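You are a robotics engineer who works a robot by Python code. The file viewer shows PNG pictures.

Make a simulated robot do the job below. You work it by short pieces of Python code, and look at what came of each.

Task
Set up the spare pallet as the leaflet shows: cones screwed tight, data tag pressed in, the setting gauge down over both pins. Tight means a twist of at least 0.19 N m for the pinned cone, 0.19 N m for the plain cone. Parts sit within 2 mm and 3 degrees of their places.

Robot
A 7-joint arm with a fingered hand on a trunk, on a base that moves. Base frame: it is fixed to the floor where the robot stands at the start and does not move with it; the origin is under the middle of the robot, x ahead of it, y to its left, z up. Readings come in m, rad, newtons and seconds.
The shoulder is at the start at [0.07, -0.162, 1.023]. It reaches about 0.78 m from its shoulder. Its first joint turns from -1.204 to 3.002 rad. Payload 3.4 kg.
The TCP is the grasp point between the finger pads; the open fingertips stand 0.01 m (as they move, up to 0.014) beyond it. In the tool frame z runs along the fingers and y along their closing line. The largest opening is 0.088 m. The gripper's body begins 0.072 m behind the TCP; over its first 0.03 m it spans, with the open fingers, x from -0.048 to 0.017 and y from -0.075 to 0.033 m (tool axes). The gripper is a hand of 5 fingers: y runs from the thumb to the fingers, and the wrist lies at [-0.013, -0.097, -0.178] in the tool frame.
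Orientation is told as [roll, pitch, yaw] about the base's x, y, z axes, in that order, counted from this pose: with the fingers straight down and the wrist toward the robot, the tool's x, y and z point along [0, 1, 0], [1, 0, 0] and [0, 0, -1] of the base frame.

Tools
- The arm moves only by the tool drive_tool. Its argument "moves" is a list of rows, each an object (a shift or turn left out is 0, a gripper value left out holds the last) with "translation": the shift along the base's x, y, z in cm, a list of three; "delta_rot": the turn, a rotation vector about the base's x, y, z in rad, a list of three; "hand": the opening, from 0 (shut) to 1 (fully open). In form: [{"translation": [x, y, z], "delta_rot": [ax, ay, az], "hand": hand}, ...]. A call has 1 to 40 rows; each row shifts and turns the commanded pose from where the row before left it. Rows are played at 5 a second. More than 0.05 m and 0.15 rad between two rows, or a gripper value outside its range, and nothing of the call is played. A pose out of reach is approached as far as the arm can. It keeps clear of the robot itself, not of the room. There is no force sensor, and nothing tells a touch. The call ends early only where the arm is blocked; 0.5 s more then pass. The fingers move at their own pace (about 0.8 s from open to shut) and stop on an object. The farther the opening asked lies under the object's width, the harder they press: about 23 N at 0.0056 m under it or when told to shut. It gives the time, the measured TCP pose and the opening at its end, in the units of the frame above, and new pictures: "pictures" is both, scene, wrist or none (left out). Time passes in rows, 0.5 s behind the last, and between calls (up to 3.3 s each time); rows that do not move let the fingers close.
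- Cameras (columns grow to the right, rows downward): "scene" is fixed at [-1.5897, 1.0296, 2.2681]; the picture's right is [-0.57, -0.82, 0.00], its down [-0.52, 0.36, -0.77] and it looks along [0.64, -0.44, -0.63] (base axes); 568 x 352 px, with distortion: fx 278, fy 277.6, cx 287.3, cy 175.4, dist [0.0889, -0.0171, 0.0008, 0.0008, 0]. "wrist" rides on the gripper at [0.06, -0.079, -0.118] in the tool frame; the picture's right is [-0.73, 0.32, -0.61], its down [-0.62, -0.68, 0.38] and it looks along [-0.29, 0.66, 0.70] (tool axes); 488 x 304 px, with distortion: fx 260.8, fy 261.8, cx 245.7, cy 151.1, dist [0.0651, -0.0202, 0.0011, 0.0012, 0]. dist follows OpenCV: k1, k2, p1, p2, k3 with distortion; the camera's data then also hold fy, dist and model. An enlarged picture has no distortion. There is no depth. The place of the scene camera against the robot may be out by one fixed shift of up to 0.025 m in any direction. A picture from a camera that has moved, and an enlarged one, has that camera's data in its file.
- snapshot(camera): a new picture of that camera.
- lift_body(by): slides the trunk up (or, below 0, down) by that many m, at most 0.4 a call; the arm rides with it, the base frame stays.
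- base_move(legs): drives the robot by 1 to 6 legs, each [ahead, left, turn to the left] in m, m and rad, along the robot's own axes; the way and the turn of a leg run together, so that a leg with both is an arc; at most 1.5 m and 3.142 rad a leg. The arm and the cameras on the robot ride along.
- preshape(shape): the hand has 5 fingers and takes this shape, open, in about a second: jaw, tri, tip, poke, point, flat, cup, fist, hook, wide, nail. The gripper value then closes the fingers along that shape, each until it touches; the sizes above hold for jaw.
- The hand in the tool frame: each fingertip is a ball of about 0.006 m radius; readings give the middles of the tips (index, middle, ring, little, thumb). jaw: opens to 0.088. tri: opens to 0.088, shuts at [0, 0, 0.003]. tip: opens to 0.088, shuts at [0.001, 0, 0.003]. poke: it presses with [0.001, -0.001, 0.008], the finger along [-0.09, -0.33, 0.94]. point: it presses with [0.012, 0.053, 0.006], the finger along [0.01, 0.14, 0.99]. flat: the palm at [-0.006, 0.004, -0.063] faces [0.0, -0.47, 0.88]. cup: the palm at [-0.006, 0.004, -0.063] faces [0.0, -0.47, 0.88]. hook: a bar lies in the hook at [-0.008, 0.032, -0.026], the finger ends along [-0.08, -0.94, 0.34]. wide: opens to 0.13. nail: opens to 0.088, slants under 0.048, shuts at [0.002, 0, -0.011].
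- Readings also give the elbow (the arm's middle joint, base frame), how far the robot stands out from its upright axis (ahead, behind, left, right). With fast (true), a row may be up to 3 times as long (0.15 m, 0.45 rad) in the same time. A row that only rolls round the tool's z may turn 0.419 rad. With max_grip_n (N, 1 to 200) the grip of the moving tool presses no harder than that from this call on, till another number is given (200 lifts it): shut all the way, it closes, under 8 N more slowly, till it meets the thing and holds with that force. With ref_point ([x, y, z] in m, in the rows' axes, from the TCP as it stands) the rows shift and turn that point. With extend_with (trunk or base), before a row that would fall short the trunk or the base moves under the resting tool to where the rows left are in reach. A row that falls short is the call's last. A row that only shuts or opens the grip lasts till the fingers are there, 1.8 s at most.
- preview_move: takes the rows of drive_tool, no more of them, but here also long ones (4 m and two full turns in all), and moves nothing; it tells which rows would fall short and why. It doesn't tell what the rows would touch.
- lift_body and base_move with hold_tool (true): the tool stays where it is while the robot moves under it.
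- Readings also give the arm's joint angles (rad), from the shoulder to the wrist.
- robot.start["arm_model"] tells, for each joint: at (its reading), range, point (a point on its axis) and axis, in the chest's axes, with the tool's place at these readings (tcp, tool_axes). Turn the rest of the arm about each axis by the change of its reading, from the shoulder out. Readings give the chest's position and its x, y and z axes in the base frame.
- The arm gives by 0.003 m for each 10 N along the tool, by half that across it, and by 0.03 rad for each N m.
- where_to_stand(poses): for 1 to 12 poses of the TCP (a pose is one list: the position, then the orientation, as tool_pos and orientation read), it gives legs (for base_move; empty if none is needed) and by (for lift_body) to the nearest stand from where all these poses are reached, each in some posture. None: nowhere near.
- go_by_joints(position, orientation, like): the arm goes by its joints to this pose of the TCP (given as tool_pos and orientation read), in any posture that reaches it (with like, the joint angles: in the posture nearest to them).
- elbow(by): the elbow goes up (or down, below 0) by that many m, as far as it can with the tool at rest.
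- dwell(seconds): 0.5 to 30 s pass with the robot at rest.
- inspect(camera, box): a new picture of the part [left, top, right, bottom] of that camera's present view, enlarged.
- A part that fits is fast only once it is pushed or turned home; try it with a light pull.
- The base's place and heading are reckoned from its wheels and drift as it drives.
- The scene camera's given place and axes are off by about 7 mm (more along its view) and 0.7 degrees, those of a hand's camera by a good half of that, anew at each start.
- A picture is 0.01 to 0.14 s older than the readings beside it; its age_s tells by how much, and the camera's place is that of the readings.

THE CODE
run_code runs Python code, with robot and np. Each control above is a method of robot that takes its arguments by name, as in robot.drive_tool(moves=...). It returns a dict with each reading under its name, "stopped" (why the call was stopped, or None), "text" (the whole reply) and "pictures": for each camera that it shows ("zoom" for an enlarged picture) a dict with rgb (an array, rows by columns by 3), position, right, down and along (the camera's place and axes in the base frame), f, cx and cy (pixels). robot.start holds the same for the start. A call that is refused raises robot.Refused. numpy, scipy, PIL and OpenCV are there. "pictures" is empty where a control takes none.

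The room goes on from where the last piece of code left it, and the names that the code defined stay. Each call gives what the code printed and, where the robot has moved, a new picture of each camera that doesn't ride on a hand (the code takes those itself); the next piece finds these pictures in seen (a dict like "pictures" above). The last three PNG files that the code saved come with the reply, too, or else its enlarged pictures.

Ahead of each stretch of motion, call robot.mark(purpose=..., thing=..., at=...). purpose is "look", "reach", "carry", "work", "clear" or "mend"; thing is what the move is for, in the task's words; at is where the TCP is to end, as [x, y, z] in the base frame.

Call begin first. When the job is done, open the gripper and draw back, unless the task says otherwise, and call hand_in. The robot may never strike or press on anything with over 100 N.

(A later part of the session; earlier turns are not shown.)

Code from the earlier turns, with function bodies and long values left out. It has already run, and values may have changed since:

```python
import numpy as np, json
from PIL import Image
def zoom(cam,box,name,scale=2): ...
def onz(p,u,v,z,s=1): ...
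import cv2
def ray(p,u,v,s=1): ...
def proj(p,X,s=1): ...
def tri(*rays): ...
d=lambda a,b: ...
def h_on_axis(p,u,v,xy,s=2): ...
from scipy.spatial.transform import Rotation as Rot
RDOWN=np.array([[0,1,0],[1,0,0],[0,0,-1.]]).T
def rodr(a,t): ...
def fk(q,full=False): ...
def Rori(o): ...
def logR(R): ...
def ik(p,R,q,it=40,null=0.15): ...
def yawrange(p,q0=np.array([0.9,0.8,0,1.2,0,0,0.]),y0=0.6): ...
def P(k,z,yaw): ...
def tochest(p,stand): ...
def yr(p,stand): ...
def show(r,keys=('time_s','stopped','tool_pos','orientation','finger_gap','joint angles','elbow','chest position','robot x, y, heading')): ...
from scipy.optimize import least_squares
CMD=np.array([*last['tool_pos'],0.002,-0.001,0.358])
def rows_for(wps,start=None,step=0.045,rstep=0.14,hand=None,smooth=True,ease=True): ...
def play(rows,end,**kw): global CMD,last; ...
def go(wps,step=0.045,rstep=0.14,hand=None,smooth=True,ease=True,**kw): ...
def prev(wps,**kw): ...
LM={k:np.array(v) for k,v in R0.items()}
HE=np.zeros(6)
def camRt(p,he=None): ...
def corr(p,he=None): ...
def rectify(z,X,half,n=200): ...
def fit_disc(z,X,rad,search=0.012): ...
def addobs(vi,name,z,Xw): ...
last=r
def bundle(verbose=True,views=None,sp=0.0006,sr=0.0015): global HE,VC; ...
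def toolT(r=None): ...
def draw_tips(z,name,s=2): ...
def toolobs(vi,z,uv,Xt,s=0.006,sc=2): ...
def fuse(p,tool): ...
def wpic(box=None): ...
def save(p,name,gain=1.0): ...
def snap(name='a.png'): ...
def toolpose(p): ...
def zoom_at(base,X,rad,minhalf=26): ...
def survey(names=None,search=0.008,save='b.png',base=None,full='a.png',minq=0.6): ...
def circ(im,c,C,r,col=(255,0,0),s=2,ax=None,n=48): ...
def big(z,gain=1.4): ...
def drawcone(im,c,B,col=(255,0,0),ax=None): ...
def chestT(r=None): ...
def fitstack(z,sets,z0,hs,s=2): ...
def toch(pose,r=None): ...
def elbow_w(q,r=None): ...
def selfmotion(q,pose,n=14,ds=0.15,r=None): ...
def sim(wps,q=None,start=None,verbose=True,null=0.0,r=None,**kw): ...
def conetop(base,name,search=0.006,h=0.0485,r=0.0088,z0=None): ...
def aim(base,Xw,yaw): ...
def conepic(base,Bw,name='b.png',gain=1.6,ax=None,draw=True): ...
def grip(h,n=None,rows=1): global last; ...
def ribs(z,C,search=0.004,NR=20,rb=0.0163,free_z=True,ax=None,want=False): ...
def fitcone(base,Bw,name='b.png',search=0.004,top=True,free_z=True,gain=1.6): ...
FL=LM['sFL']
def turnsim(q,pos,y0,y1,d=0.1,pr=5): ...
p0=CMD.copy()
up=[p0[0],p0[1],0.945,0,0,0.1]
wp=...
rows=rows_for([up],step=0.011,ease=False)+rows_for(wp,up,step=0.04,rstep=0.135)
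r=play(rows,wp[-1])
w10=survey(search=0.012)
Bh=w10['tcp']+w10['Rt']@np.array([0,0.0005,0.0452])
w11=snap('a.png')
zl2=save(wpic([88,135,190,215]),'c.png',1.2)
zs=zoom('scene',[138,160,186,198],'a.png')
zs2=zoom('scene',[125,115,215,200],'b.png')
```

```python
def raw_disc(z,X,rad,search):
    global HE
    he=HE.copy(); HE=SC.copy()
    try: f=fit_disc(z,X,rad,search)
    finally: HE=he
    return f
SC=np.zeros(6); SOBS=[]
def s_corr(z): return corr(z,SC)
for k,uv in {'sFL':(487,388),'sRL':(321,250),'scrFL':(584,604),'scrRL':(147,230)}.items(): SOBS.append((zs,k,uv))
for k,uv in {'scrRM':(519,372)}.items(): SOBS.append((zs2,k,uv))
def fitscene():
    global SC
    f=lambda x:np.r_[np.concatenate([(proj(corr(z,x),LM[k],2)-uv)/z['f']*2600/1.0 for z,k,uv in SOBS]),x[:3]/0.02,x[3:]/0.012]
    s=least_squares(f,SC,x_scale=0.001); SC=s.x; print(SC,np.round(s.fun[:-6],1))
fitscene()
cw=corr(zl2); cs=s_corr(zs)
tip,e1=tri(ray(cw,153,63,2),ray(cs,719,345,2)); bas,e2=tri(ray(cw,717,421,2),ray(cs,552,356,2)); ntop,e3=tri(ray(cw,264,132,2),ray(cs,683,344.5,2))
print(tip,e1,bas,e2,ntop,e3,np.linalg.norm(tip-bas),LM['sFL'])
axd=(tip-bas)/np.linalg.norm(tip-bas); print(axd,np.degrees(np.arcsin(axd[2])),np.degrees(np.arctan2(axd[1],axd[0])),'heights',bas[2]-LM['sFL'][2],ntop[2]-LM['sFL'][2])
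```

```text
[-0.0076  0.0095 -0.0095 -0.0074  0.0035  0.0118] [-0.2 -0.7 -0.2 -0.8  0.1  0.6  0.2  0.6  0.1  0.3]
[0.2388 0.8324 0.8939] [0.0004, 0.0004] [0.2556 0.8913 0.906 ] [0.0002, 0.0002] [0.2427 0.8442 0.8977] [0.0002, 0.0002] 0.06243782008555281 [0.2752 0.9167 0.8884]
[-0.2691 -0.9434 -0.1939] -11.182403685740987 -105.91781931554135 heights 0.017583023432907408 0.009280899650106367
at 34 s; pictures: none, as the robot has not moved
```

```python
ZP=LM['sFL'][2]
hd=np.array([axd[0],axd[1],0]); hd/=np.linalg.norm(hd)      # toward the pin, level
ky=np.cross(hd,[0,0,1.])                                    # rotation about +ky lifts the pin end
print(hd,ky,np.arctan2(ky[1],ky[0]), rodr(ky,0.3)@hd)
perp=np.cross(ky,axd); rim=bas-perp*0.0168; print('rim',rim,perp)
neck=bas+axd*0.042; print('neck',neck,neck[2]-ZP)
def arcpose(a,th0,yaw,shift=0.035,spin=0.0,rate=1.0):
    Rz=rodr([0,0,1],spin); p=rim+hd*shift+Rz@rodr(ky,a)@(neck-rim); R=Rz@rodr(ky,-th0+a*rate)@Rori([0,0,yaw]); return p,R
c,Rc=chestT(); yawk=np.arctan2(ky[1],ky[0])
for yaw in(yawk,yawk-np.pi):
  for dz in(0,-0.1,0.08):
    print('yaw',round(yaw,2),'dz',dz)
    q=np.array(last['joint angles']) if yaw==yawk else np.array([1.58,-0.2,-2.3,1.8,1.0,-1.3,2.7])
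    for a in np.radians([0,15,30,45,60,75,90,101]):
        p,R=arcpose(a,np.radians(50),yaw); q,e=ik(Rc.T@(p-c-[0,0,dz]),Rc.T@R,q,40,null=0.0); print('  ',round(np.degrees(a)),np.round(q,2),round(e,4))
```

```text
[-0.2743 -0.9617  0.    ] [-0.9617  0.2743  0.    ] 2.8637742967960467 [-0.262  -0.9187  0.2955]
rim [0.2565 0.8945 0.8895] [-0.0532 -0.1865  0.981 ]
neck [0.2443 0.8517 0.8978] 0.009437834183120275
yaw 2.86 dz 0
   0 [ 0.68  0.86 -1.58  1.89  1.95 -0.45 -2.53] 0.0
   15 [ 0.97  0.78 -1.81  1.95  1.68 -0.51 -1.93] 0.0
   30 [ 1.12  0.65 -1.86  1.91  1.68 -0.7  -1.61] 0.0
   45 [ 1.2   0.5  -1.87  1.78  1.8  -0.91 -1.46] 0.0
   60 [ 1.24  0.32 -1.88  1.57  1.96 -1.13 -1.39] 0.0
   75 [ 1.23  0.13 -1.91  1.26  2.1  -1.37 -1.37] 0.0
   90 [ 1.41 -0.23 -2.55  0.95  2.8  -1.39 -1.6 ] 0.0129
   101 [ 1.41 -0.24 -2.55  1.    2.79 -1.39 -1.47] 0.0538
yaw 2.86 dz -0.1
   0 [ 0.92  0.99 -1.63  2.21  1.73 -0.46 -2.08] 0.0
   15 [ 1.11  0.88 -1.68  2.22  1.61 -0.66 -1.63] 0.0
   30 [ 1.24  0.74 -1.69  2.14  1.7  -0.88 -1.4 ] 0.0
   45 [ 1.33  0.57 -1.7   1.99  1.86 -1.08 -1.27] 0.0
   60 [ 1.37  0.4  -1.72  1.77  2.02 -1.27 -1.2 ] 0.0
   75 [ 1.47  0.19 -1.89  1.5   2.26 -1.39 -1.22] 0.0
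   90 [ 1.69 -0.15 -2.43  1.25  2.84 -1.39 -1.49] 0.0114
   101 [ 1.66 -0.17 -2.45  1.27  2.84 -1.39 -1.38] 0.0511
yaw 2.86 dz 0.08
   0 [ 0.47  0.71 -1.43  1.55  2.09 -0.56 -2.88] 0.0
   15 [ 0.77  0.68 -1.74  1.65  1.84 -0.51 -2.27] 0.0
   30 [ 0.96  0.56 -1.88  1.65  1.75 -0.64 -1.86] 0.0
   45 [ 1.05  0.41 -1.92  1.53  1.82 -0.85 -1.66] 0.0
   60 [ 1.09  0.23 -1.94  1.3   1.95 -1.08 -1.57] 0.0
   75 [ 1.06  0.   -1.96  0.91  2.07 -1.37 -1.57] 0.0
   90 [ 1.17 -0.25 -2.55  0.69  2.68 -1.39 -1.66] 0.0293
   101 [ 1.19 -0.25 -2.55  0.76  2.67 -1.39 -1.52] 0.0698
yaw -0.28 dz 0
   0 [ 0.28  0.63 -1.65  2.08 -0.81 -1.39  2.73] 0.0
   15 [-0.08  0.47 -1.11  2.19 -0.66 -1.38  2.05] 0.0
   30 [-0.36  0.01 -0.69  2.19 -0.74 -1.37  1.31] 0.0
   45 [-0.43 -0.38 -0.55  2.1  -0.99 -1.36  0.89] 0.0
   60 [-0.39 -0.38 -0.56  1.98 -1.14 -1.39  0.86] 0.0437
   75 [-0.37 -0.38 -0.55  1.86 -1.25 -1.39  0.79] 0.0903
   90 [-0.33 -0.38 -0.52  1.75 -1.37 -1.39  0.7 ] 0.1337
   101 [-0.29 -0.38 -0.49  1.67 -1.46 -1.39  0.62] 0.1627
yaw -0.28 dz -0.1
   0 [-0.08  0.58 -1.15  2.45 -0.74 -1.36  2.16] 0.0
   15 [-0.37  0.1  -0.74  2.49 -0.67 -1.39  1.37] 0.006
   30 [-0.51 -0.38 -0.62  2.47 -0.87 -1.39  0.77] 0.0027
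   45 [-0.52 -0.38 -0.69  2.37 -1.08 -1.39  0.76] 0.0469
   60 [-0.52 -0.38 -0.71  2.27 -1.24 -1.39  0.7 ] 0.0903
   75 [-0.5  -0.38 -0.7   2.17 -1.37 -1.39  0.61] 0.1312
   90 [-0.46 -0.38 -0.66  2.08 -1.49 -1.39  0.48] 0.1679
   101 [-0.4  -0.38 -0.64  2.1  -1.5  -1.39  0.24] 0.1954
yaw -0.28 dz 0.08
   0 [ 0.29  0.53 -1.73  1.72 -0.88 -1.27  2.98] 0.0
   15 [ 0.27  0.51 -1.58  1.87 -0.61 -1.39  2.55] 0.0
   30 [-0.13  0.26 -0.97  1.91 -0.64 -1.37  1.8 ] 0.0
   45 [-0.27 -0.11 -0.66  1.84 -0.84 -1.39  1.28] 0.0
   60 [-0.27 -0.38 -0.5   1.68 -1.1  -1.39  1.04] 0.0075
   75 [-0.23 -0.38 -0.48  1.54 -1.19 -1.39  0.98] 0.0587
   90 [-0.17 -0.38 -0.44  1.41 -1.28 -1.39  0.91] 0.1073
   101 [-0.13 -0.38 -0.41  1.31 -1.35 -1.39  0.84] 0.1409
at 34 s; pictures: none, as the robot has not moved
```

```python
def draw_tips(z,name,s=2,gain=1.8):
    im=big(z,gain); c=corr(z)
    for i in(0,1,4):
        X=z['tcp']+z['Rt']@np.array(last['fingertips'][i]); uv=proj(c,X,s); rr=0.006/((X-c['position'])@c['along'])*c['f']*s
        cv2.circle(im,(int(uv[0]*16),int(uv[1]*16)),int(rr*16),(255,0,0),1,cv2.LINE_AA,4)
    Image.fromarray(im).save(name)
draw_tips(wpic([205,150,295,235]),'a.png')
neck=bas+axd*0.040
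for th0 in(45,):
  for spin in(-1.5,-1.0,-0.5,0.5):
    for sh in(0.04,):
        q=np.array([0.68,0.86,-1.58,1.89,1.95,-0.45,-2.53]); out=[]
        for a in np.radians(np.arange(0,102,10)):
            p,R=arcpose(a,np.radians(th0),yawk,sh,spin*a/1.76); q,e=ik(Rc.T@(p-c),Rc.T@R,q,40,null=0.0); out.append((int(round(np.degrees(a))),float(q[5].round(2)),float(round(e,3))))
        print(spin,sh,out,np.round(q,2))
```

```text
-1.5 0.04 [(0, -0.45, 0.0), (10, -0.37, 0.0), (20, -0.56, 0.0), (30, -0.7, 0.0), (40, -0.8, 0.0), (50, -0.85, 0.0), (60, -0.87, 0.0), (70, -0.88, 0.0), (80, -0.88, 0.0), (90, -0.88, 0.0), (100, -0.88, 0.0)] [ 0.72  0.62 -1.34  1.47  2.14 -0.88 -0.47]
-1.0 0.04 [(0, -0.45, 0.0), (10, -0.4, 0.0), (20, -0.53, 0.0), (30, -0.66, 0.0), (40, -0.76, 0.0), (50, -0.84, 0.0), (60, -0.92, 0.0), (70, -1.0, 0.0), (80, -1.1, 0.0), (90, -1.2, 0.0), (100, -1.31, 0.0)] [ 0.97  0.32 -1.62  1.03  2.33 -1.31 -0.81]
-0.5 0.04 [(0, -0.45, 0.0), (10, -0.45, 0.0), (20, -0.56, 0.0), (30, -0.68, 0.0), (40, -0.8, 0.0), (50, -0.92, 0.0), (60, -1.05, 0.0), (70, -1.18, 0.0), (80, -1.34, 0.0), (90, -1.39, 0.0), (100, -1.39, 0.028)] [ 1.29 -0.02 -2.36  0.9   2.84 -1.39 -1.24]
0.5 0.04 [(0, -0.45, 0.0), (10, -0.56, 0.0), (20, -0.72, 0.0), (30, -0.88, 0.0), (40, -1.03, 0.0), (50, -1.19, 0.0), (60, -1.35, 0.0), (70, -1.39, 0.0), (80, -1.39, 0.01), (90, -1.39, 0.046), (100, -1.39, 0.084)] [ 1.47 -0.37 -2.55  1.2   2.51 -1.39 -1.53]
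at 34 s; pictures: a.png
```

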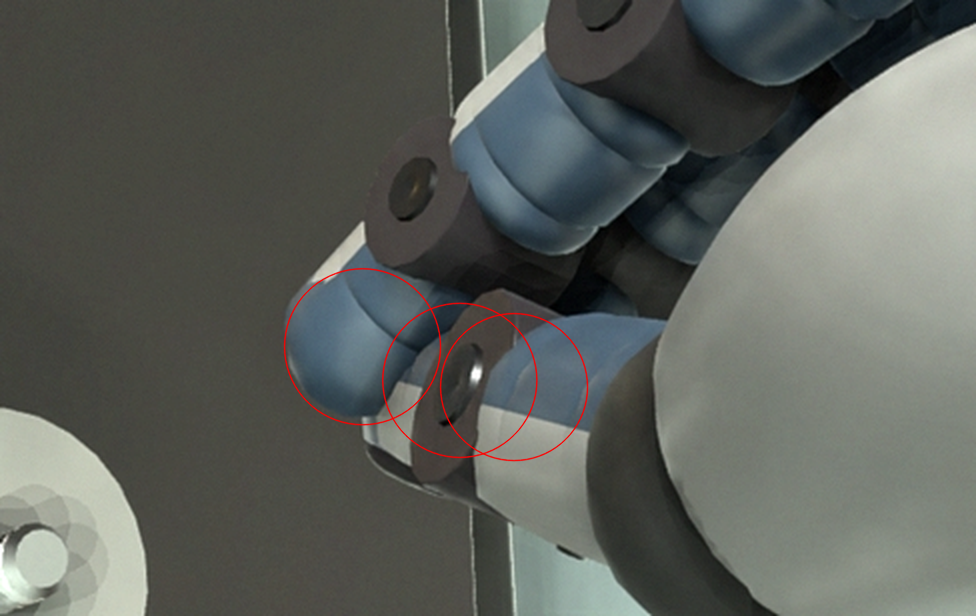

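```python
def pose_of(p,R,ynear=None):
    e=Rot.from_matrix(R@RDOWN.T).as_euler('xyz'); y=CMD[5] if ynear is None else ynear
    e[2]=y+(e[2]-y+np.pi)%(2*np.pi)-np.pi; return np.r_[p,e]
robot.mark(purpose='mend',thing='pinned cone',at=[float(x) for x in neck])
r=robot.preshape(shape='tip'); last=r; print(r['fingertips'])
OFF=w10['tcp']-CMD[:3]; print(OFF)
TH0=np.radians(45); Rg=rodr(ky,-TH0)@Rori([0,0,yawk]); TIPC=np.array([0.001,0,0.003])
pinch=neck-np.array([0,0,0.0012]); G=pose_of(pinch-Rg@TIPC-OFF,Rg); print(G)
pre=G+[0,0,0.028,0,0,0]
Q=sim([pre],step=0.02,rstep=0.1)
r=go([pre],step=0.02,rstep=0.1,hand=0.42); print(r['fingertips'])
w12=snap('a.png')
def drawlying(z,name,b,a_,gain=1.5):
    e1=np.cross(a_,[0,0,1.]); e1/=np.linalg.norm(e1); im=big(z,gain); drawcone(im,corr(z),b,ax=np.array([e1,np.cross(a_,e1),a_]).T); Image.fromarray(im).save(name)
zl=zoom_at(w12,bas+axd*0.03,0.035); drawlying(zl,'b.png',bas,axd)
zs3=zoom('scene',[138,150,196,198],'c.png')
```

```text
[[0.0007, 0.0459, 0.0029], [-0.0077, -0.0042, -0.0378], [-0.021, -0.0059, -0.0475], [-0.0306, -0.0067, -0.0525], [0.0001, -0.0452, 0.0022]]
[ 0.0018 -0.0019 -0.0001]
[ 0.2427  0.8542  0.8999 -0.7854  0.      2.8638]
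rows 9 end [ 0.82  0.77 -1.61  1.94  1.69 -0.51 -2.08] margin [1.73 0.63 0.89 0.58 0.93 0.19 0.92] maxstep [0.08 0.08 0.02 0.11 0.06 0.1  0.15] min|J6| 0.51 err 0.0 elbow [0.3019 0.4703 1.1571]
t 37.2 pos [0.245, 0.8535, 0.925] ori [-0.783, 0.008, 2.862] err mm/mrad [ 2.3 -0.7 -2.9  2.4  8.  -1.8] gap 0.0355 q [0.827, 0.77, -1.611, 1.936, 1.681, -0.513, -2.072] chest z 1.3209
[[0.0, 0.0235, 0.0027], [-0.0083, -0.0032, -0.0397], [-0.0204, -0.0059, -0.0462], [-0.0308, -0.0068, -0.0511], [-0.0001, -0.0267, 0.0028]]
c.png {'f': 2049.0, 'cx': 1155.7, 'cy': 185.8} (351, 568, 3) 7.37 times; it has an f, cx and cy of its own
at 37 s; pictures: scene, a.png, b.png, c.png
```

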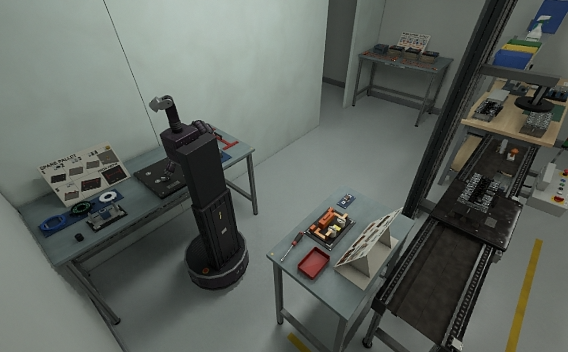

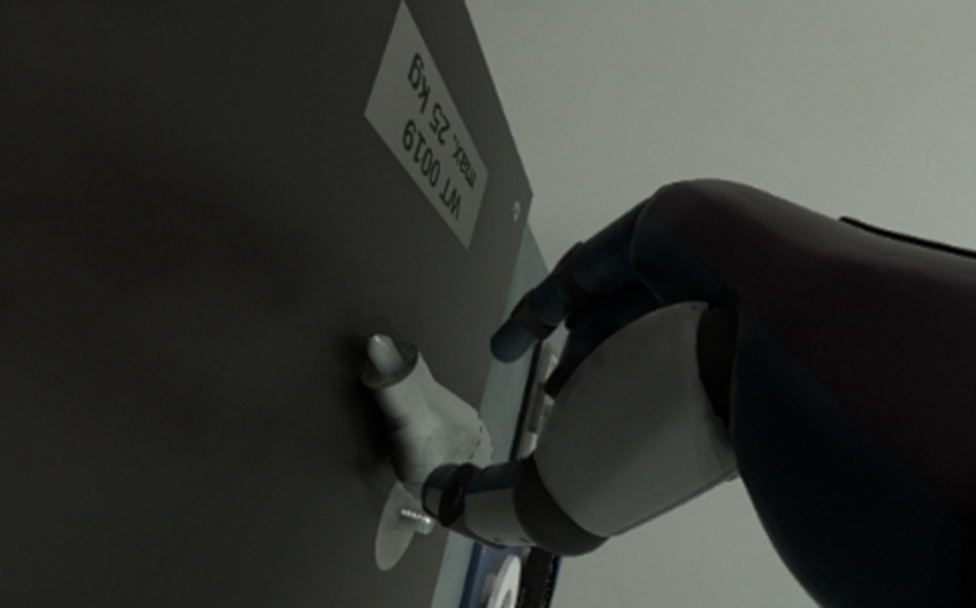

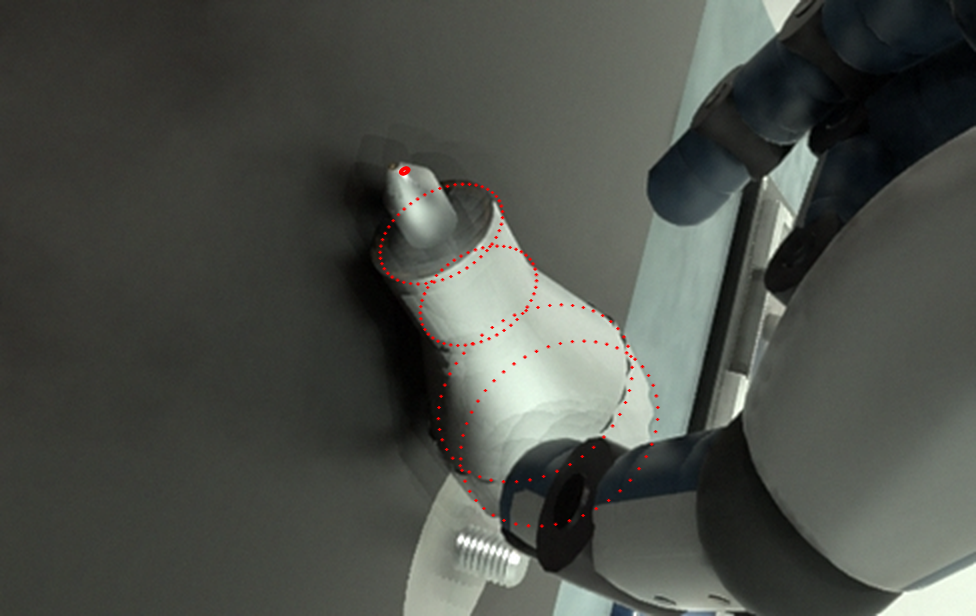

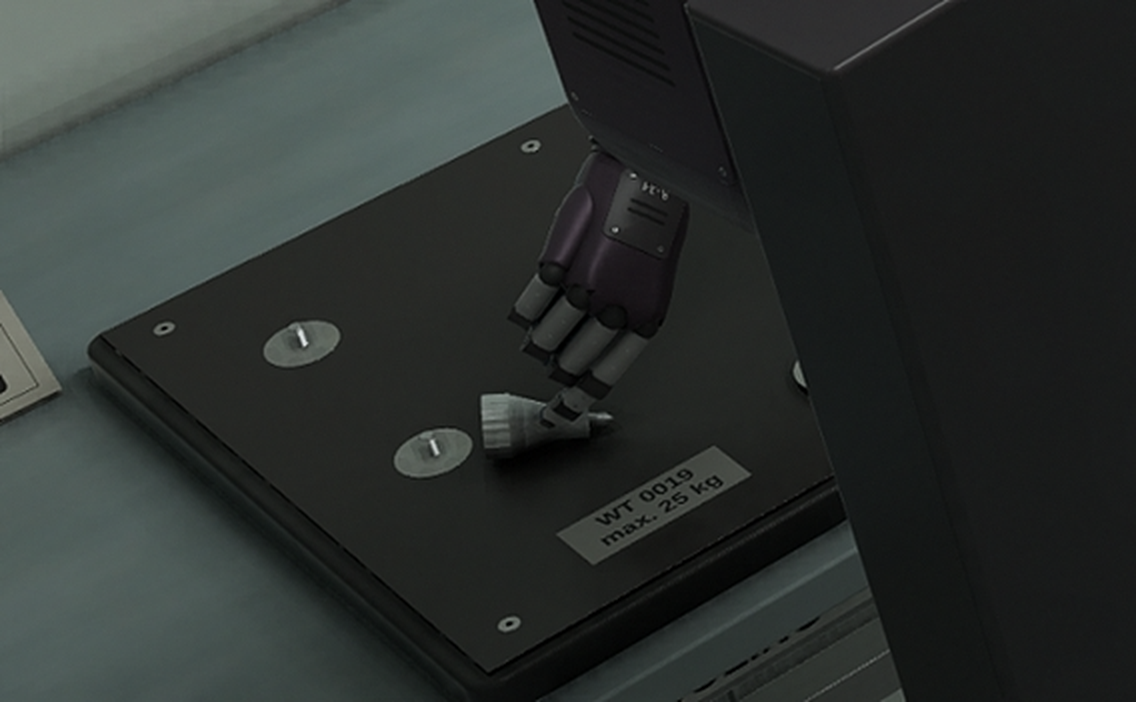

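```python
OFF=w12['tcp']-CMD[:3]; print(OFF)
TIPC=np.array([0.0,-0.001,0.003]); G=pose_of(pinch-Rg@TIPC-OFF+[0,0,-0.0003],Rg); print(G)
r=go([G],step=0.008,hand=0.34)
w13=snap(None); zl=zoom_at(w13,bas+axd*0.03,0.035); drawlying(zl,'a.png',bas,axd)
print([w13['tcp']+w13['Rt']@np.array(last['fingertips'][i])-[0,0,ZP] for i in(0,4)],pinch-[0,0,ZP])
grip(0,7,rows=1)
w14=snap(None); zl=zoom_at(w14,bas+axd*0.03,0.035); drawlying(zl,'b.png',bas,axd)
print([w14['tcp']+w14['Rt']@np.array(last['fingertips'][i])-[0,0,ZP] for i in(0,4)])
zs3=zoom('scene',[150,165,186,190],'c.png')
```

```text
[ 0.0028 -0.0015 -0.0023]
[ 0.2405  0.8534  0.9012 -0.7854  0.      2.8638]
t 38.5 pos [0.2416, 0.8524, 0.9015] ori [-0.783, 0.008, 2.862] err mm/mrad [ 1.1 -1.   0.3  2.4  8.  -1.8] gap 0.0286 q [0.764, 0.742, -1.599, 1.857, 1.721, -0.504, -2.178] chest z 1.3209
[array([0.2215, 0.8601, 0.0095]), array([0.2631, 0.8465, 0.0109])] [0.2449 0.8536 0.0086]
t 40.1 gap 0.0117 pos [0.2416, 0.8522, 0.9015] [-0.782, 0.008, 2.864] tips [[0.0015, 0.0098, 0.0046], [-0.0064, -0.0033, -0.0455], [-0.0003, -0.015, 0.0027]] None
[array([0.2327, 0.856 , 0.0079]), array([0.2566, 0.8492, 0.0107])]
c.png {'f': 3942.5, 'cx': 1950.1, 'cy': 146.5} (351, 568, 3) 14.18 times; it has an f, cx and cy of its own
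at 40 s; pictures: scene, a.png, b.png, c.png
```

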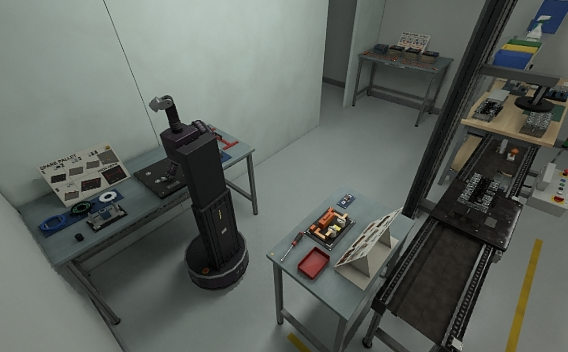

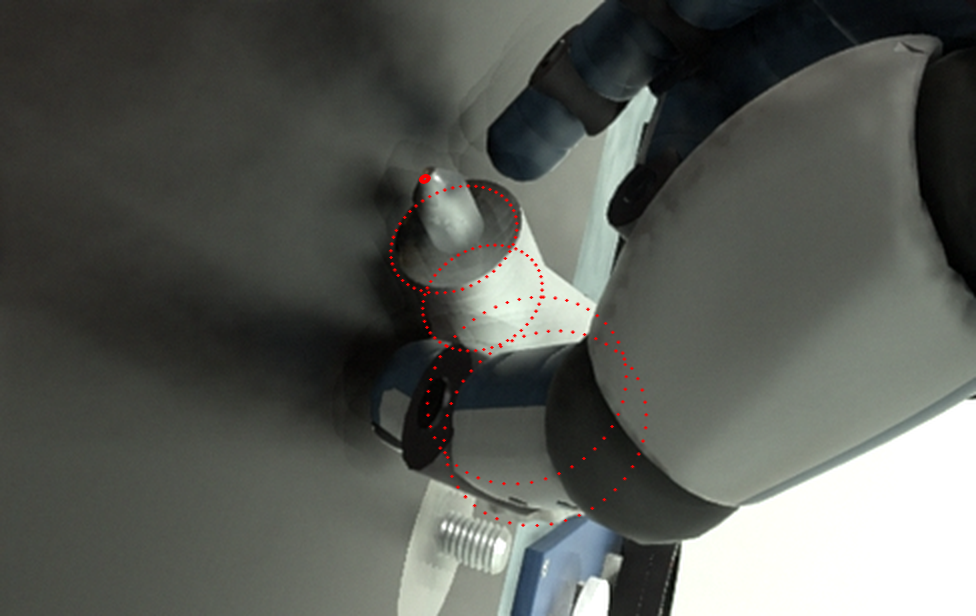

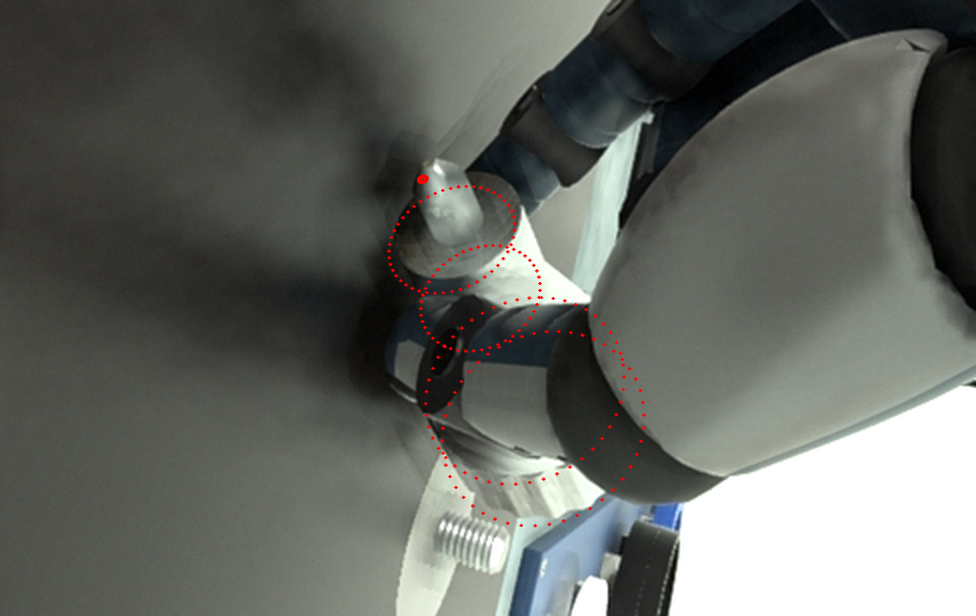

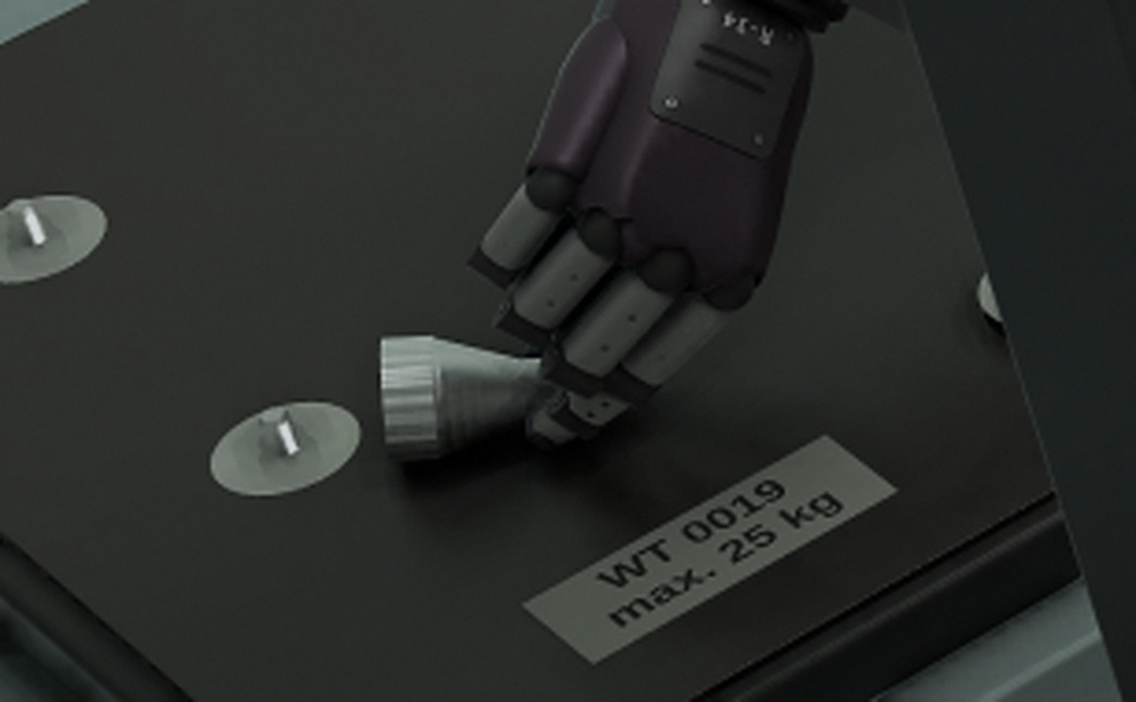

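```python
OFF=w14['tcp']-CMD[:3]; print(OFF)
TIPC=np.mean([last['fingertips'][0],last['fingertips'][4]],0); Rg=Rori(CMD[3:]); pin0=CMD[:3]+OFF+Rg@TIPC
rel0=pin0-rim; print('along axis',(pin0-bas)@axd,'off axis',(pin0-bas)@perp)
SPIN=-1.2; AEND=np.radians(101.2)
def arc(a,off=None):
    off=OFF if off is None else off
    s=np.clip(a/np.radians(40),0,1); s=s*s*(3-2*s); Rz=rodr([0,0,1],SPIN*np.clip((a-0.2)/(AEND-0.2),0,1))
    rm=rim+hd*0.045*s; rm[2]=rim[2]+(ZP+0.0005-rim[2])*min(1,a/0.2)
    R=Rz@rodr(ky,a)@Rg; return pose_of(rm+Rz@rodr(ky,a)@rel0-R@TIPC-off,R,2.5)
wp=[arc(a) for a in np.radians(np.linspace(0,101.2,21)[1:])]
Q=sim(wp,step=0.012,rstep=0.11,smooth=False)
r=go(wp[:11],step=0.012,rstep=0.11,smooth=False,max_grip_n=10); print(r['fingertips'])
w15=snap('a.png'); print(w15['tcp']-CMD[:3])
zs3=zoom('scene',[145,155,195,192],'b.png')
```

```text
[ 0.001  -0.0021 -0.0005]
along axis 0.04109180396670289 off axis -0.00031331919876614444
rows 20 end [ 0.87  0.45 -1.46  1.2   2.25 -1.17 -0.65] margin [1.91 0.85 0.85 0.51 0.61 0.24 0.82] maxstep [0.08 0.03 0.04 0.07 0.1  0.07 0.23] min|J6| 0.51 err 0.0 elbow [0.3157 0.5668 1.1354]
t 42.9 pos [0.2303, 0.8425, 0.9335] ori [0.187, -0.002, 2.275] err mm/mrad [ 1.4 -2.1  0.1  0.9 -2.   2.3] gap 0.0114 q [1.04, 0.548, -1.66, 1.824, 1.614, -0.932, -0.75] chest z 1.3209
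[[0.0006, 0.0096, 0.0044], [-0.0069, -0.0022, -0.049], [-0.0207, -0.004, -0.0546], [-0.0308, -0.0033, -0.0587], [0.0007, -0.0158, 0.0012]]
[ 0.0013 -0.0019 -0.0006]
b.png {'f': 2656.4, 'cx': 1387.4, 'cy': 193.8} (351, 568, 3) 9.56 times; it has an f, cx and cy of its own
at 43 s; pictures: scene, a.png, b.png
```

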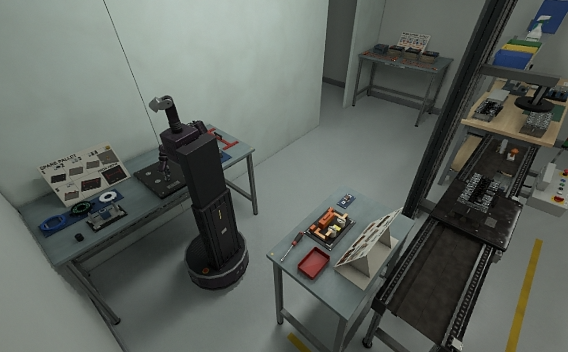

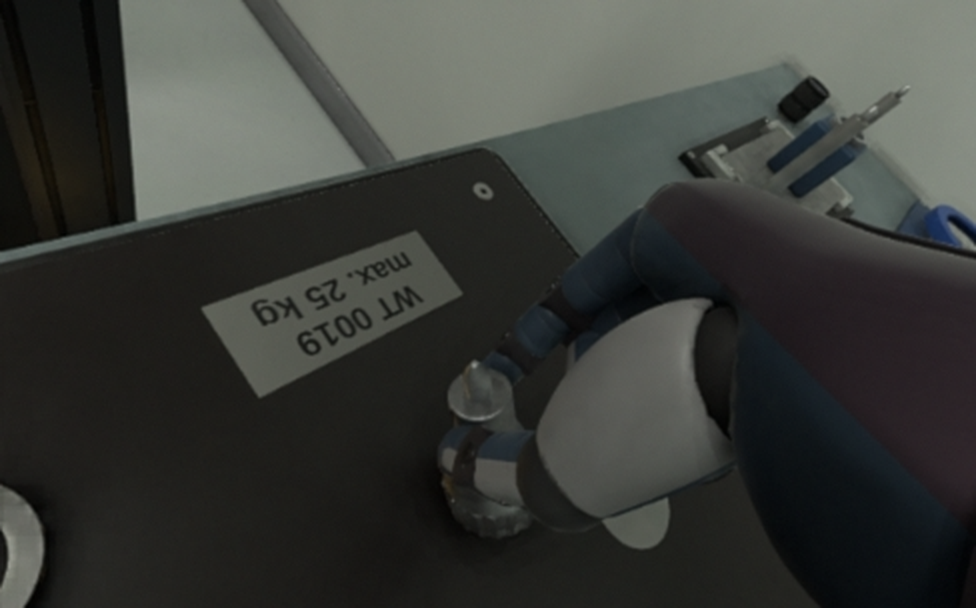

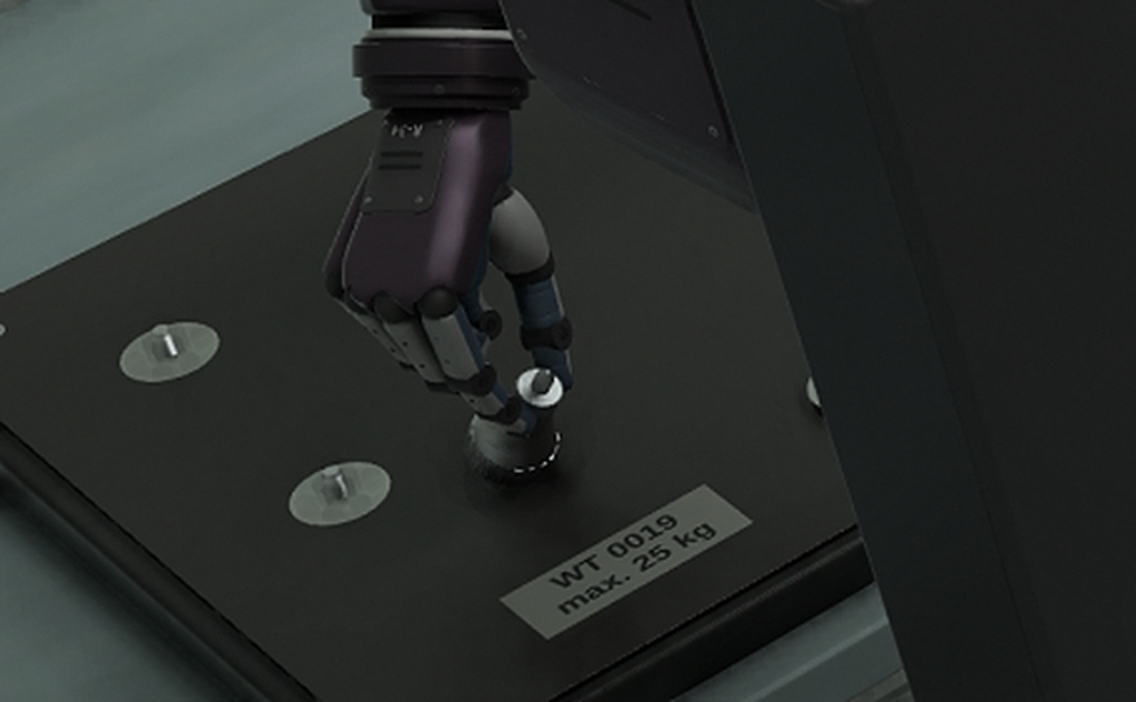

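```python
zl=save(wpic([205,165,290,280]),'a.png',1.8)
zs3=zoom('scene',[161,169,177,184],'b.png')
a=np.radians(101.2*11/20); Rz=rodr([0,0,1],SPIN*(a-0.2)/(AEND-0.2)); ax_=Rz@rodr(ky,a)@axd; pinc=w15['tcp']+w15['Rt']@TIPC; print(ax_,pinc)
drawlying(zl,'c.png',pinc-ax_*0.041,ax_,1.8)
```

```text
b.png {'f': 4530.3, 'cx': 2184.5, 'cy': 158.2} (351, 568, 3) 16.30 times; it has an f, cx and cy of its own
[-0.5448 -0.4607  0.7006] [0.231  0.8399 0.9293]
at 43 s; pictures: a.png, b.png, c.png
```

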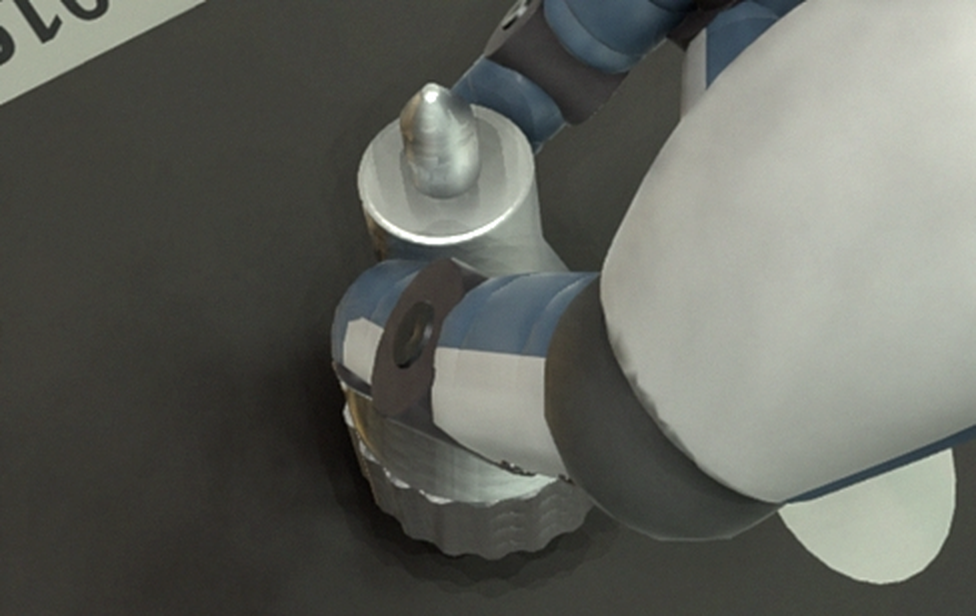

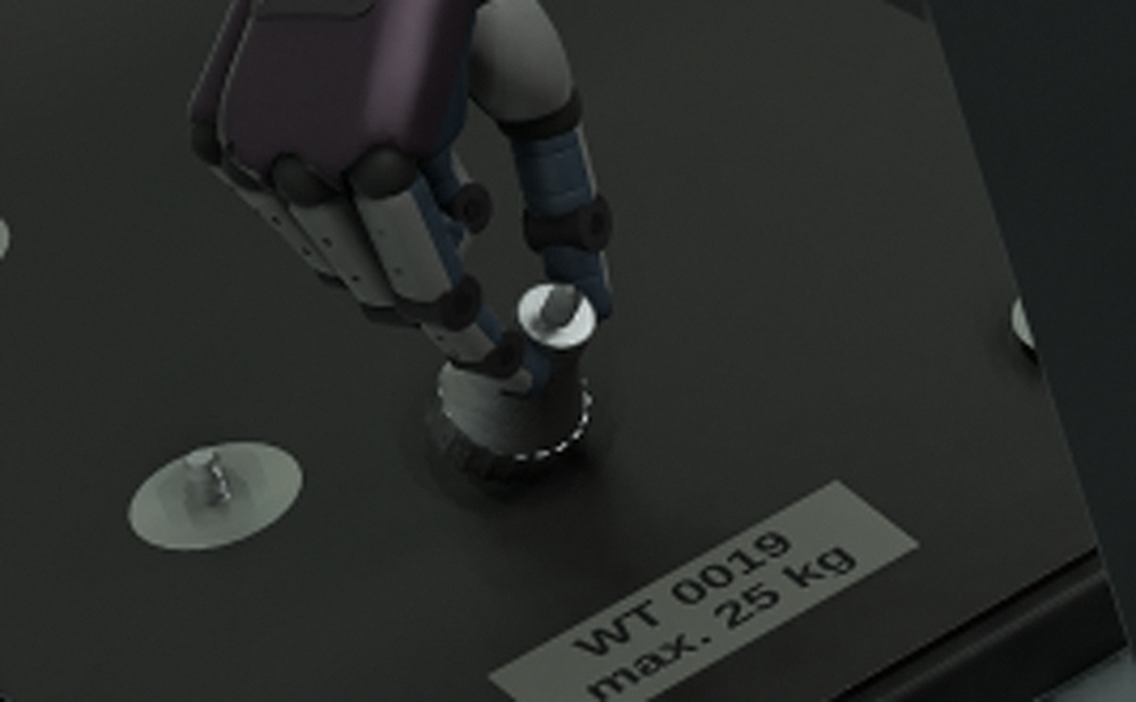

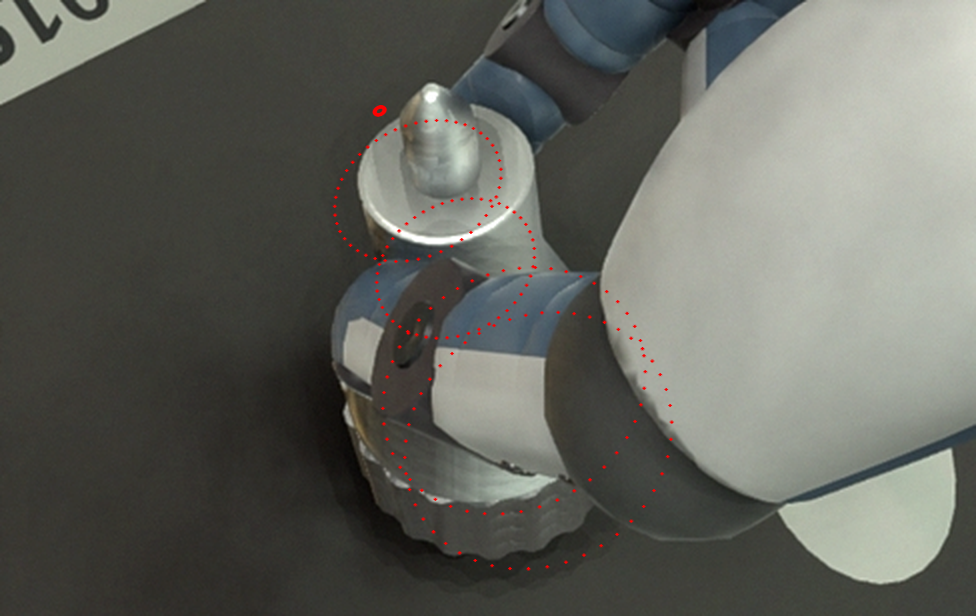

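```python
cw=corr(zl); cs=s_corr(zs3)
top,e1=tri(ray(cw,446,174,2),ray(cs,557,316,2)); tp,e2=tri(ray(cw,431,90,2),ray(cs,568,289,2)); print(top,e1,tp,e2)
sets_w={0.0113:[(345,412),(360,448),(395,480),(440,499),(490,503),(530,498)],0.0:[(372,492),(402,530),(445,552),(495,558),(543,545),(580,518)],0.0485:[(359,180),(375,135),(500,113),(533,165),(505,220),(440,245),(385,228)]}
sets_s={0.0113:[(440,390),(587,398),(587,415),(578,434),(562,447),(541,455),(518,457)],0.0485:[(518,315),(555,284),(596,318),(560,348)]}
rad={0.0:0.0167,0.0113:0.0163,0.0485:0.0088}
def fitaxis(obs,b0,a0):
    def res(x):
        a_=np.array([x[3],x[4],1.]); a_/=np.linalg.norm(a_); e1=np.cross(a_,[0,1.,0]); e1/=np.linalg.norm(e1); e2=np.cross(a_,e1); o=[]
        t=np.linspace(0,2*np.pi,361)
        for c_,sets in obs:
            for h,ps in sets.items():
                Pw=x[:3]+a_*h+rad[h]*(np.cos(t)[:,None]*e1+np.sin(t)[:,None]*e2); d=Pw-c_['position']; dz=d@c_['along']
                uv=np.c_[c_['cx']+c_['f']*(d@c_['right'])/dz,c_['cy']+c_['f']*(d@c_['down'])/dz]*2+.5; sc=dz.mean()/c_['f']/2*1000
                for p_ in ps:
                    j=min(np.argmin(np.linalg.norm(uv-p_,axis=1)),359); tn=uv[j+1]-uv[j]; tn/=np.linalg.norm(tn); dd=p_-uv[j]; o.append((tn[0]*dd[1]-tn[1]*dd[0])*sc)
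        return np.array(o)
    s=least_squares(res,np.r_[b0,a0[:2]/a0[2]],x_scale=[.001,.001,.001,.02,.02],diff_step=None); a_=np.array([s.x[3],s.x[4],1.]); print('rms mm',np.sqrt(np.mean(s.fun**2))); return s.x[:3],a_/np.linalg.norm(a_)
b2,a2=fitaxis([(cw,sets_w),(cs,sets_s)],pinc-ax_*0.041,ax_)
lean=np.arccos(a2[2]); h2=np.r_[a2[:2],0]/np.linalg.norm(a2[:2]); k2=np.cross(h2,[0,0,1.]); rim2=b2-np.cross(k2,a2)*0.0168
print(b2,a2,np.degrees(lean),'rim',rim2,rim2[2]-ZP,'k2',k2,'tool y',w15['Rt'][:,1],'pinch along',(pinc-b2)@a2,np.cross(pinc-b2,a2))
drawlying(zl,'c.png',b2,a2,1.8)
```

```text
[0.227  0.8386 0.9371] [0.0002, 0.0002] [0.2211 0.8348 0.9472] [0.0002, 0.0002]
rms mm 0.19175480936130324
[0.2498 0.855  0.898 ] [-0.476  -0.3393  0.8114] 35.77193809194201 rim [0.2387 0.8471 0.8882] -0.00022753300314259928 k2 [-0.5804  0.8143  0.    ] tool y [-0.6465  0.7629  0.0024] pinch along 0.03956417607223224 [-0.0016  0.0004 -0.0008]
at 43 s; pictures: c.png
```

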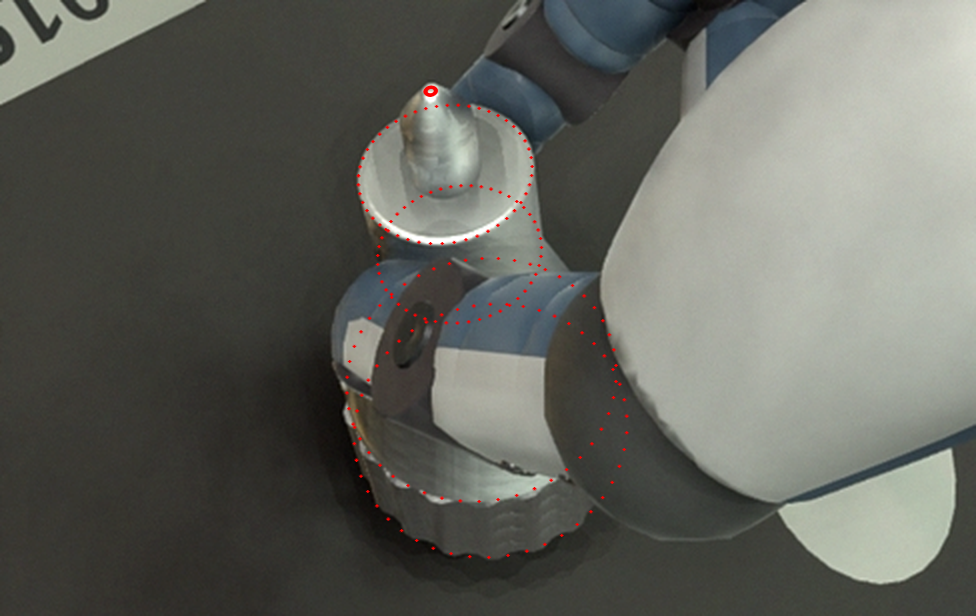

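```python
OFF=w15['tcp']-CMD[:3]; R1=Rori(CMD[3:]); pin1=CMD[:3]+OFF+R1@TIPC
def arc2(s):
    Rz=rodr([0,0,1],-0.3*s); Rr=rodr(k2,lean*s); R=Rz@rodr(k2,lean*s*0.85)@R1
    return pose_of(rim2+Rz@Rr@(pin1-rim2)-R@TIPC-OFF,R)
wp=[arc2(s) for s in np.linspace(0,1,9)[1:]]
Q=sim(wp,step=0.008,rstep=0.085,smooth=False)
r=go(wp,step=0.008,rstep=0.085,smooth=False); print(r['fingertips'])
Bup=rim2-rodr([0,0,1],-0.3)@h2*0.0168; Bup[2]=ZP
w16=snap(None); zl=conepic(w16,Bup,'a.png')
zs3=zoom('scene',[161,167,177,182],'b.png'); im=big(zs3,1.5); drawcone(im,s_corr(zs3),Bup); Image.fromarray(im).save('b.png')
```

```text
rows 8 end [ 0.96  0.42 -1.54  1.32  2.09 -1.18 -0.79] margin [1.93 0.82 0.9  0.69 0.77 0.23 2.21] maxstep [0.02 0.02 0.02 0.08 0.08 0.04 0.01] min|J6| 0.93 err 0.0 elbow [0.3291 0.5807 1.1526]
t 44.9 pos [0.2551, 0.8551, 0.931] ori [0.717, -0.047, 1.962] err mm/mrad [ 0.8 -0.9  0.2  1.8 -5.2  0.6] gap 0.0114 q [0.96, 0.424, -1.539, 1.316, 2.1, -1.183, -0.796] chest z 1.3201
[[0.0009, 0.0107, 0.0035], [-0.0069, -0.0022, -0.049], [-0.0207, -0.004, -0.0546], [-0.0308, -0.0033, -0.0587], [-0.0006, -0.0149, 0.0021]]
b.png {'f': 4530.3, 'cx': 2184.5, 'cy': 190.1} (351, 568, 3) 16.30 times; it has an f, cx and cy of its own
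at 45 s; pictures: scene, a.png, b.png
```

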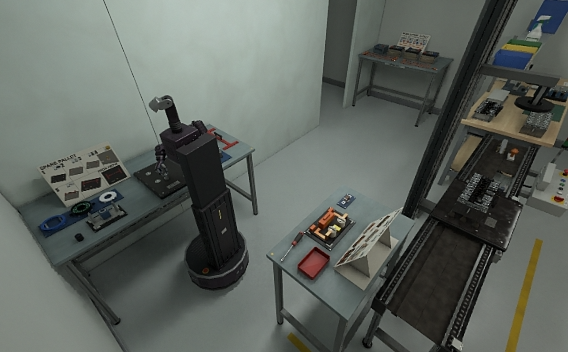

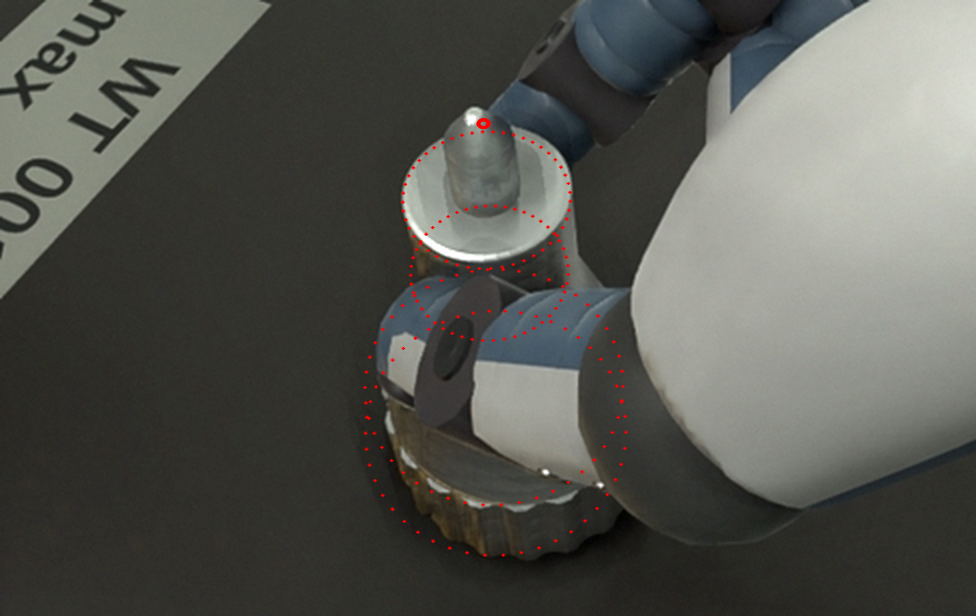

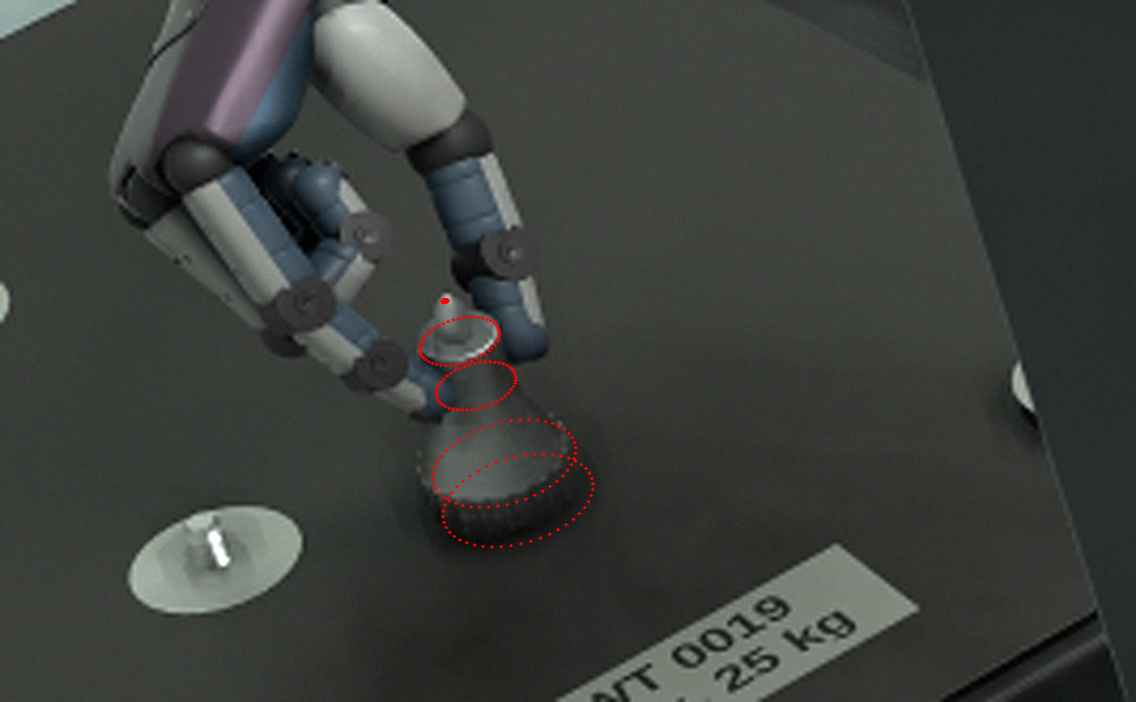

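```python
grip(0.45,rows=1)
OFF=w16['tcp']-CMD[:3]
wp=[CMD+[0,0,0.012,-0.1,0,0.05],[Bup[0]-OFF[0],Bup[1]-OFF[1],ZP+0.082,0,0,2.8]]
Q=sim(wp,step=0.015,rstep=0.13)
r=go(wp,step=0.015,rstep=0.13)
r=robot.preshape(shape='tri'); last=r; print(r['fingertips'])
w17=survey(); o=fitcone(w17,Bup,'c.png',search=0.005)
```

```text
t 46.4 gap 0.0389 pos [0.2562, 0.8549, 0.9307] [0.715, -0.044, 1.963] tips [[-0.0001, 0.0267, 0.0042], [-0.0066, -0.0028, -0.0408], [0.0, -0.026, 0.0013]] None
rows 10 end [ 1.13  0.47 -1.6   1.76  1.76 -1.19 -1.28] margin [1.83 0.83 0.97 0.75 0.77 0.23 1.72] maxstep [0.03 0.02 0.01 0.09 0.07 0.03 0.11] min|J6| 1.09 err 0.0 elbow [0.3533 0.5753 1.1966]
t 48.8 pos [0.2544, 0.8518, 0.9697] ori [0.003, -0.003, 2.799] err mm/mrad [ 0.9 -2.1 -0.7  3.  -3.  -1. ] gap 0.0389 q [1.138, 0.471, -1.606, 1.754, 1.773, -1.182, -1.292] chest z 1.3192
[[0.0064, 0.0488, 0.0031], [-0.008, 0.0443, 0.0034], [-0.021, -0.0063, -0.0471], [-0.0299, -0.0076, -0.0524], [-0.0002, -0.0498, 0.0015]]
  free depth would give [ 0.36 -0.66  1.71]
  top-knurl mm [-0.03  0.11] r 8.92 q 0.92 top in tool [-3.27 -2.12 32.74]
  knurl centre [0.2575 0.8536 0.8997] phase deg 7.5 ribs 16 in tool mm [-3.35 -2.35 69.94]
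at 50 s; pictures: scene, a.png, b.png, c.png
```

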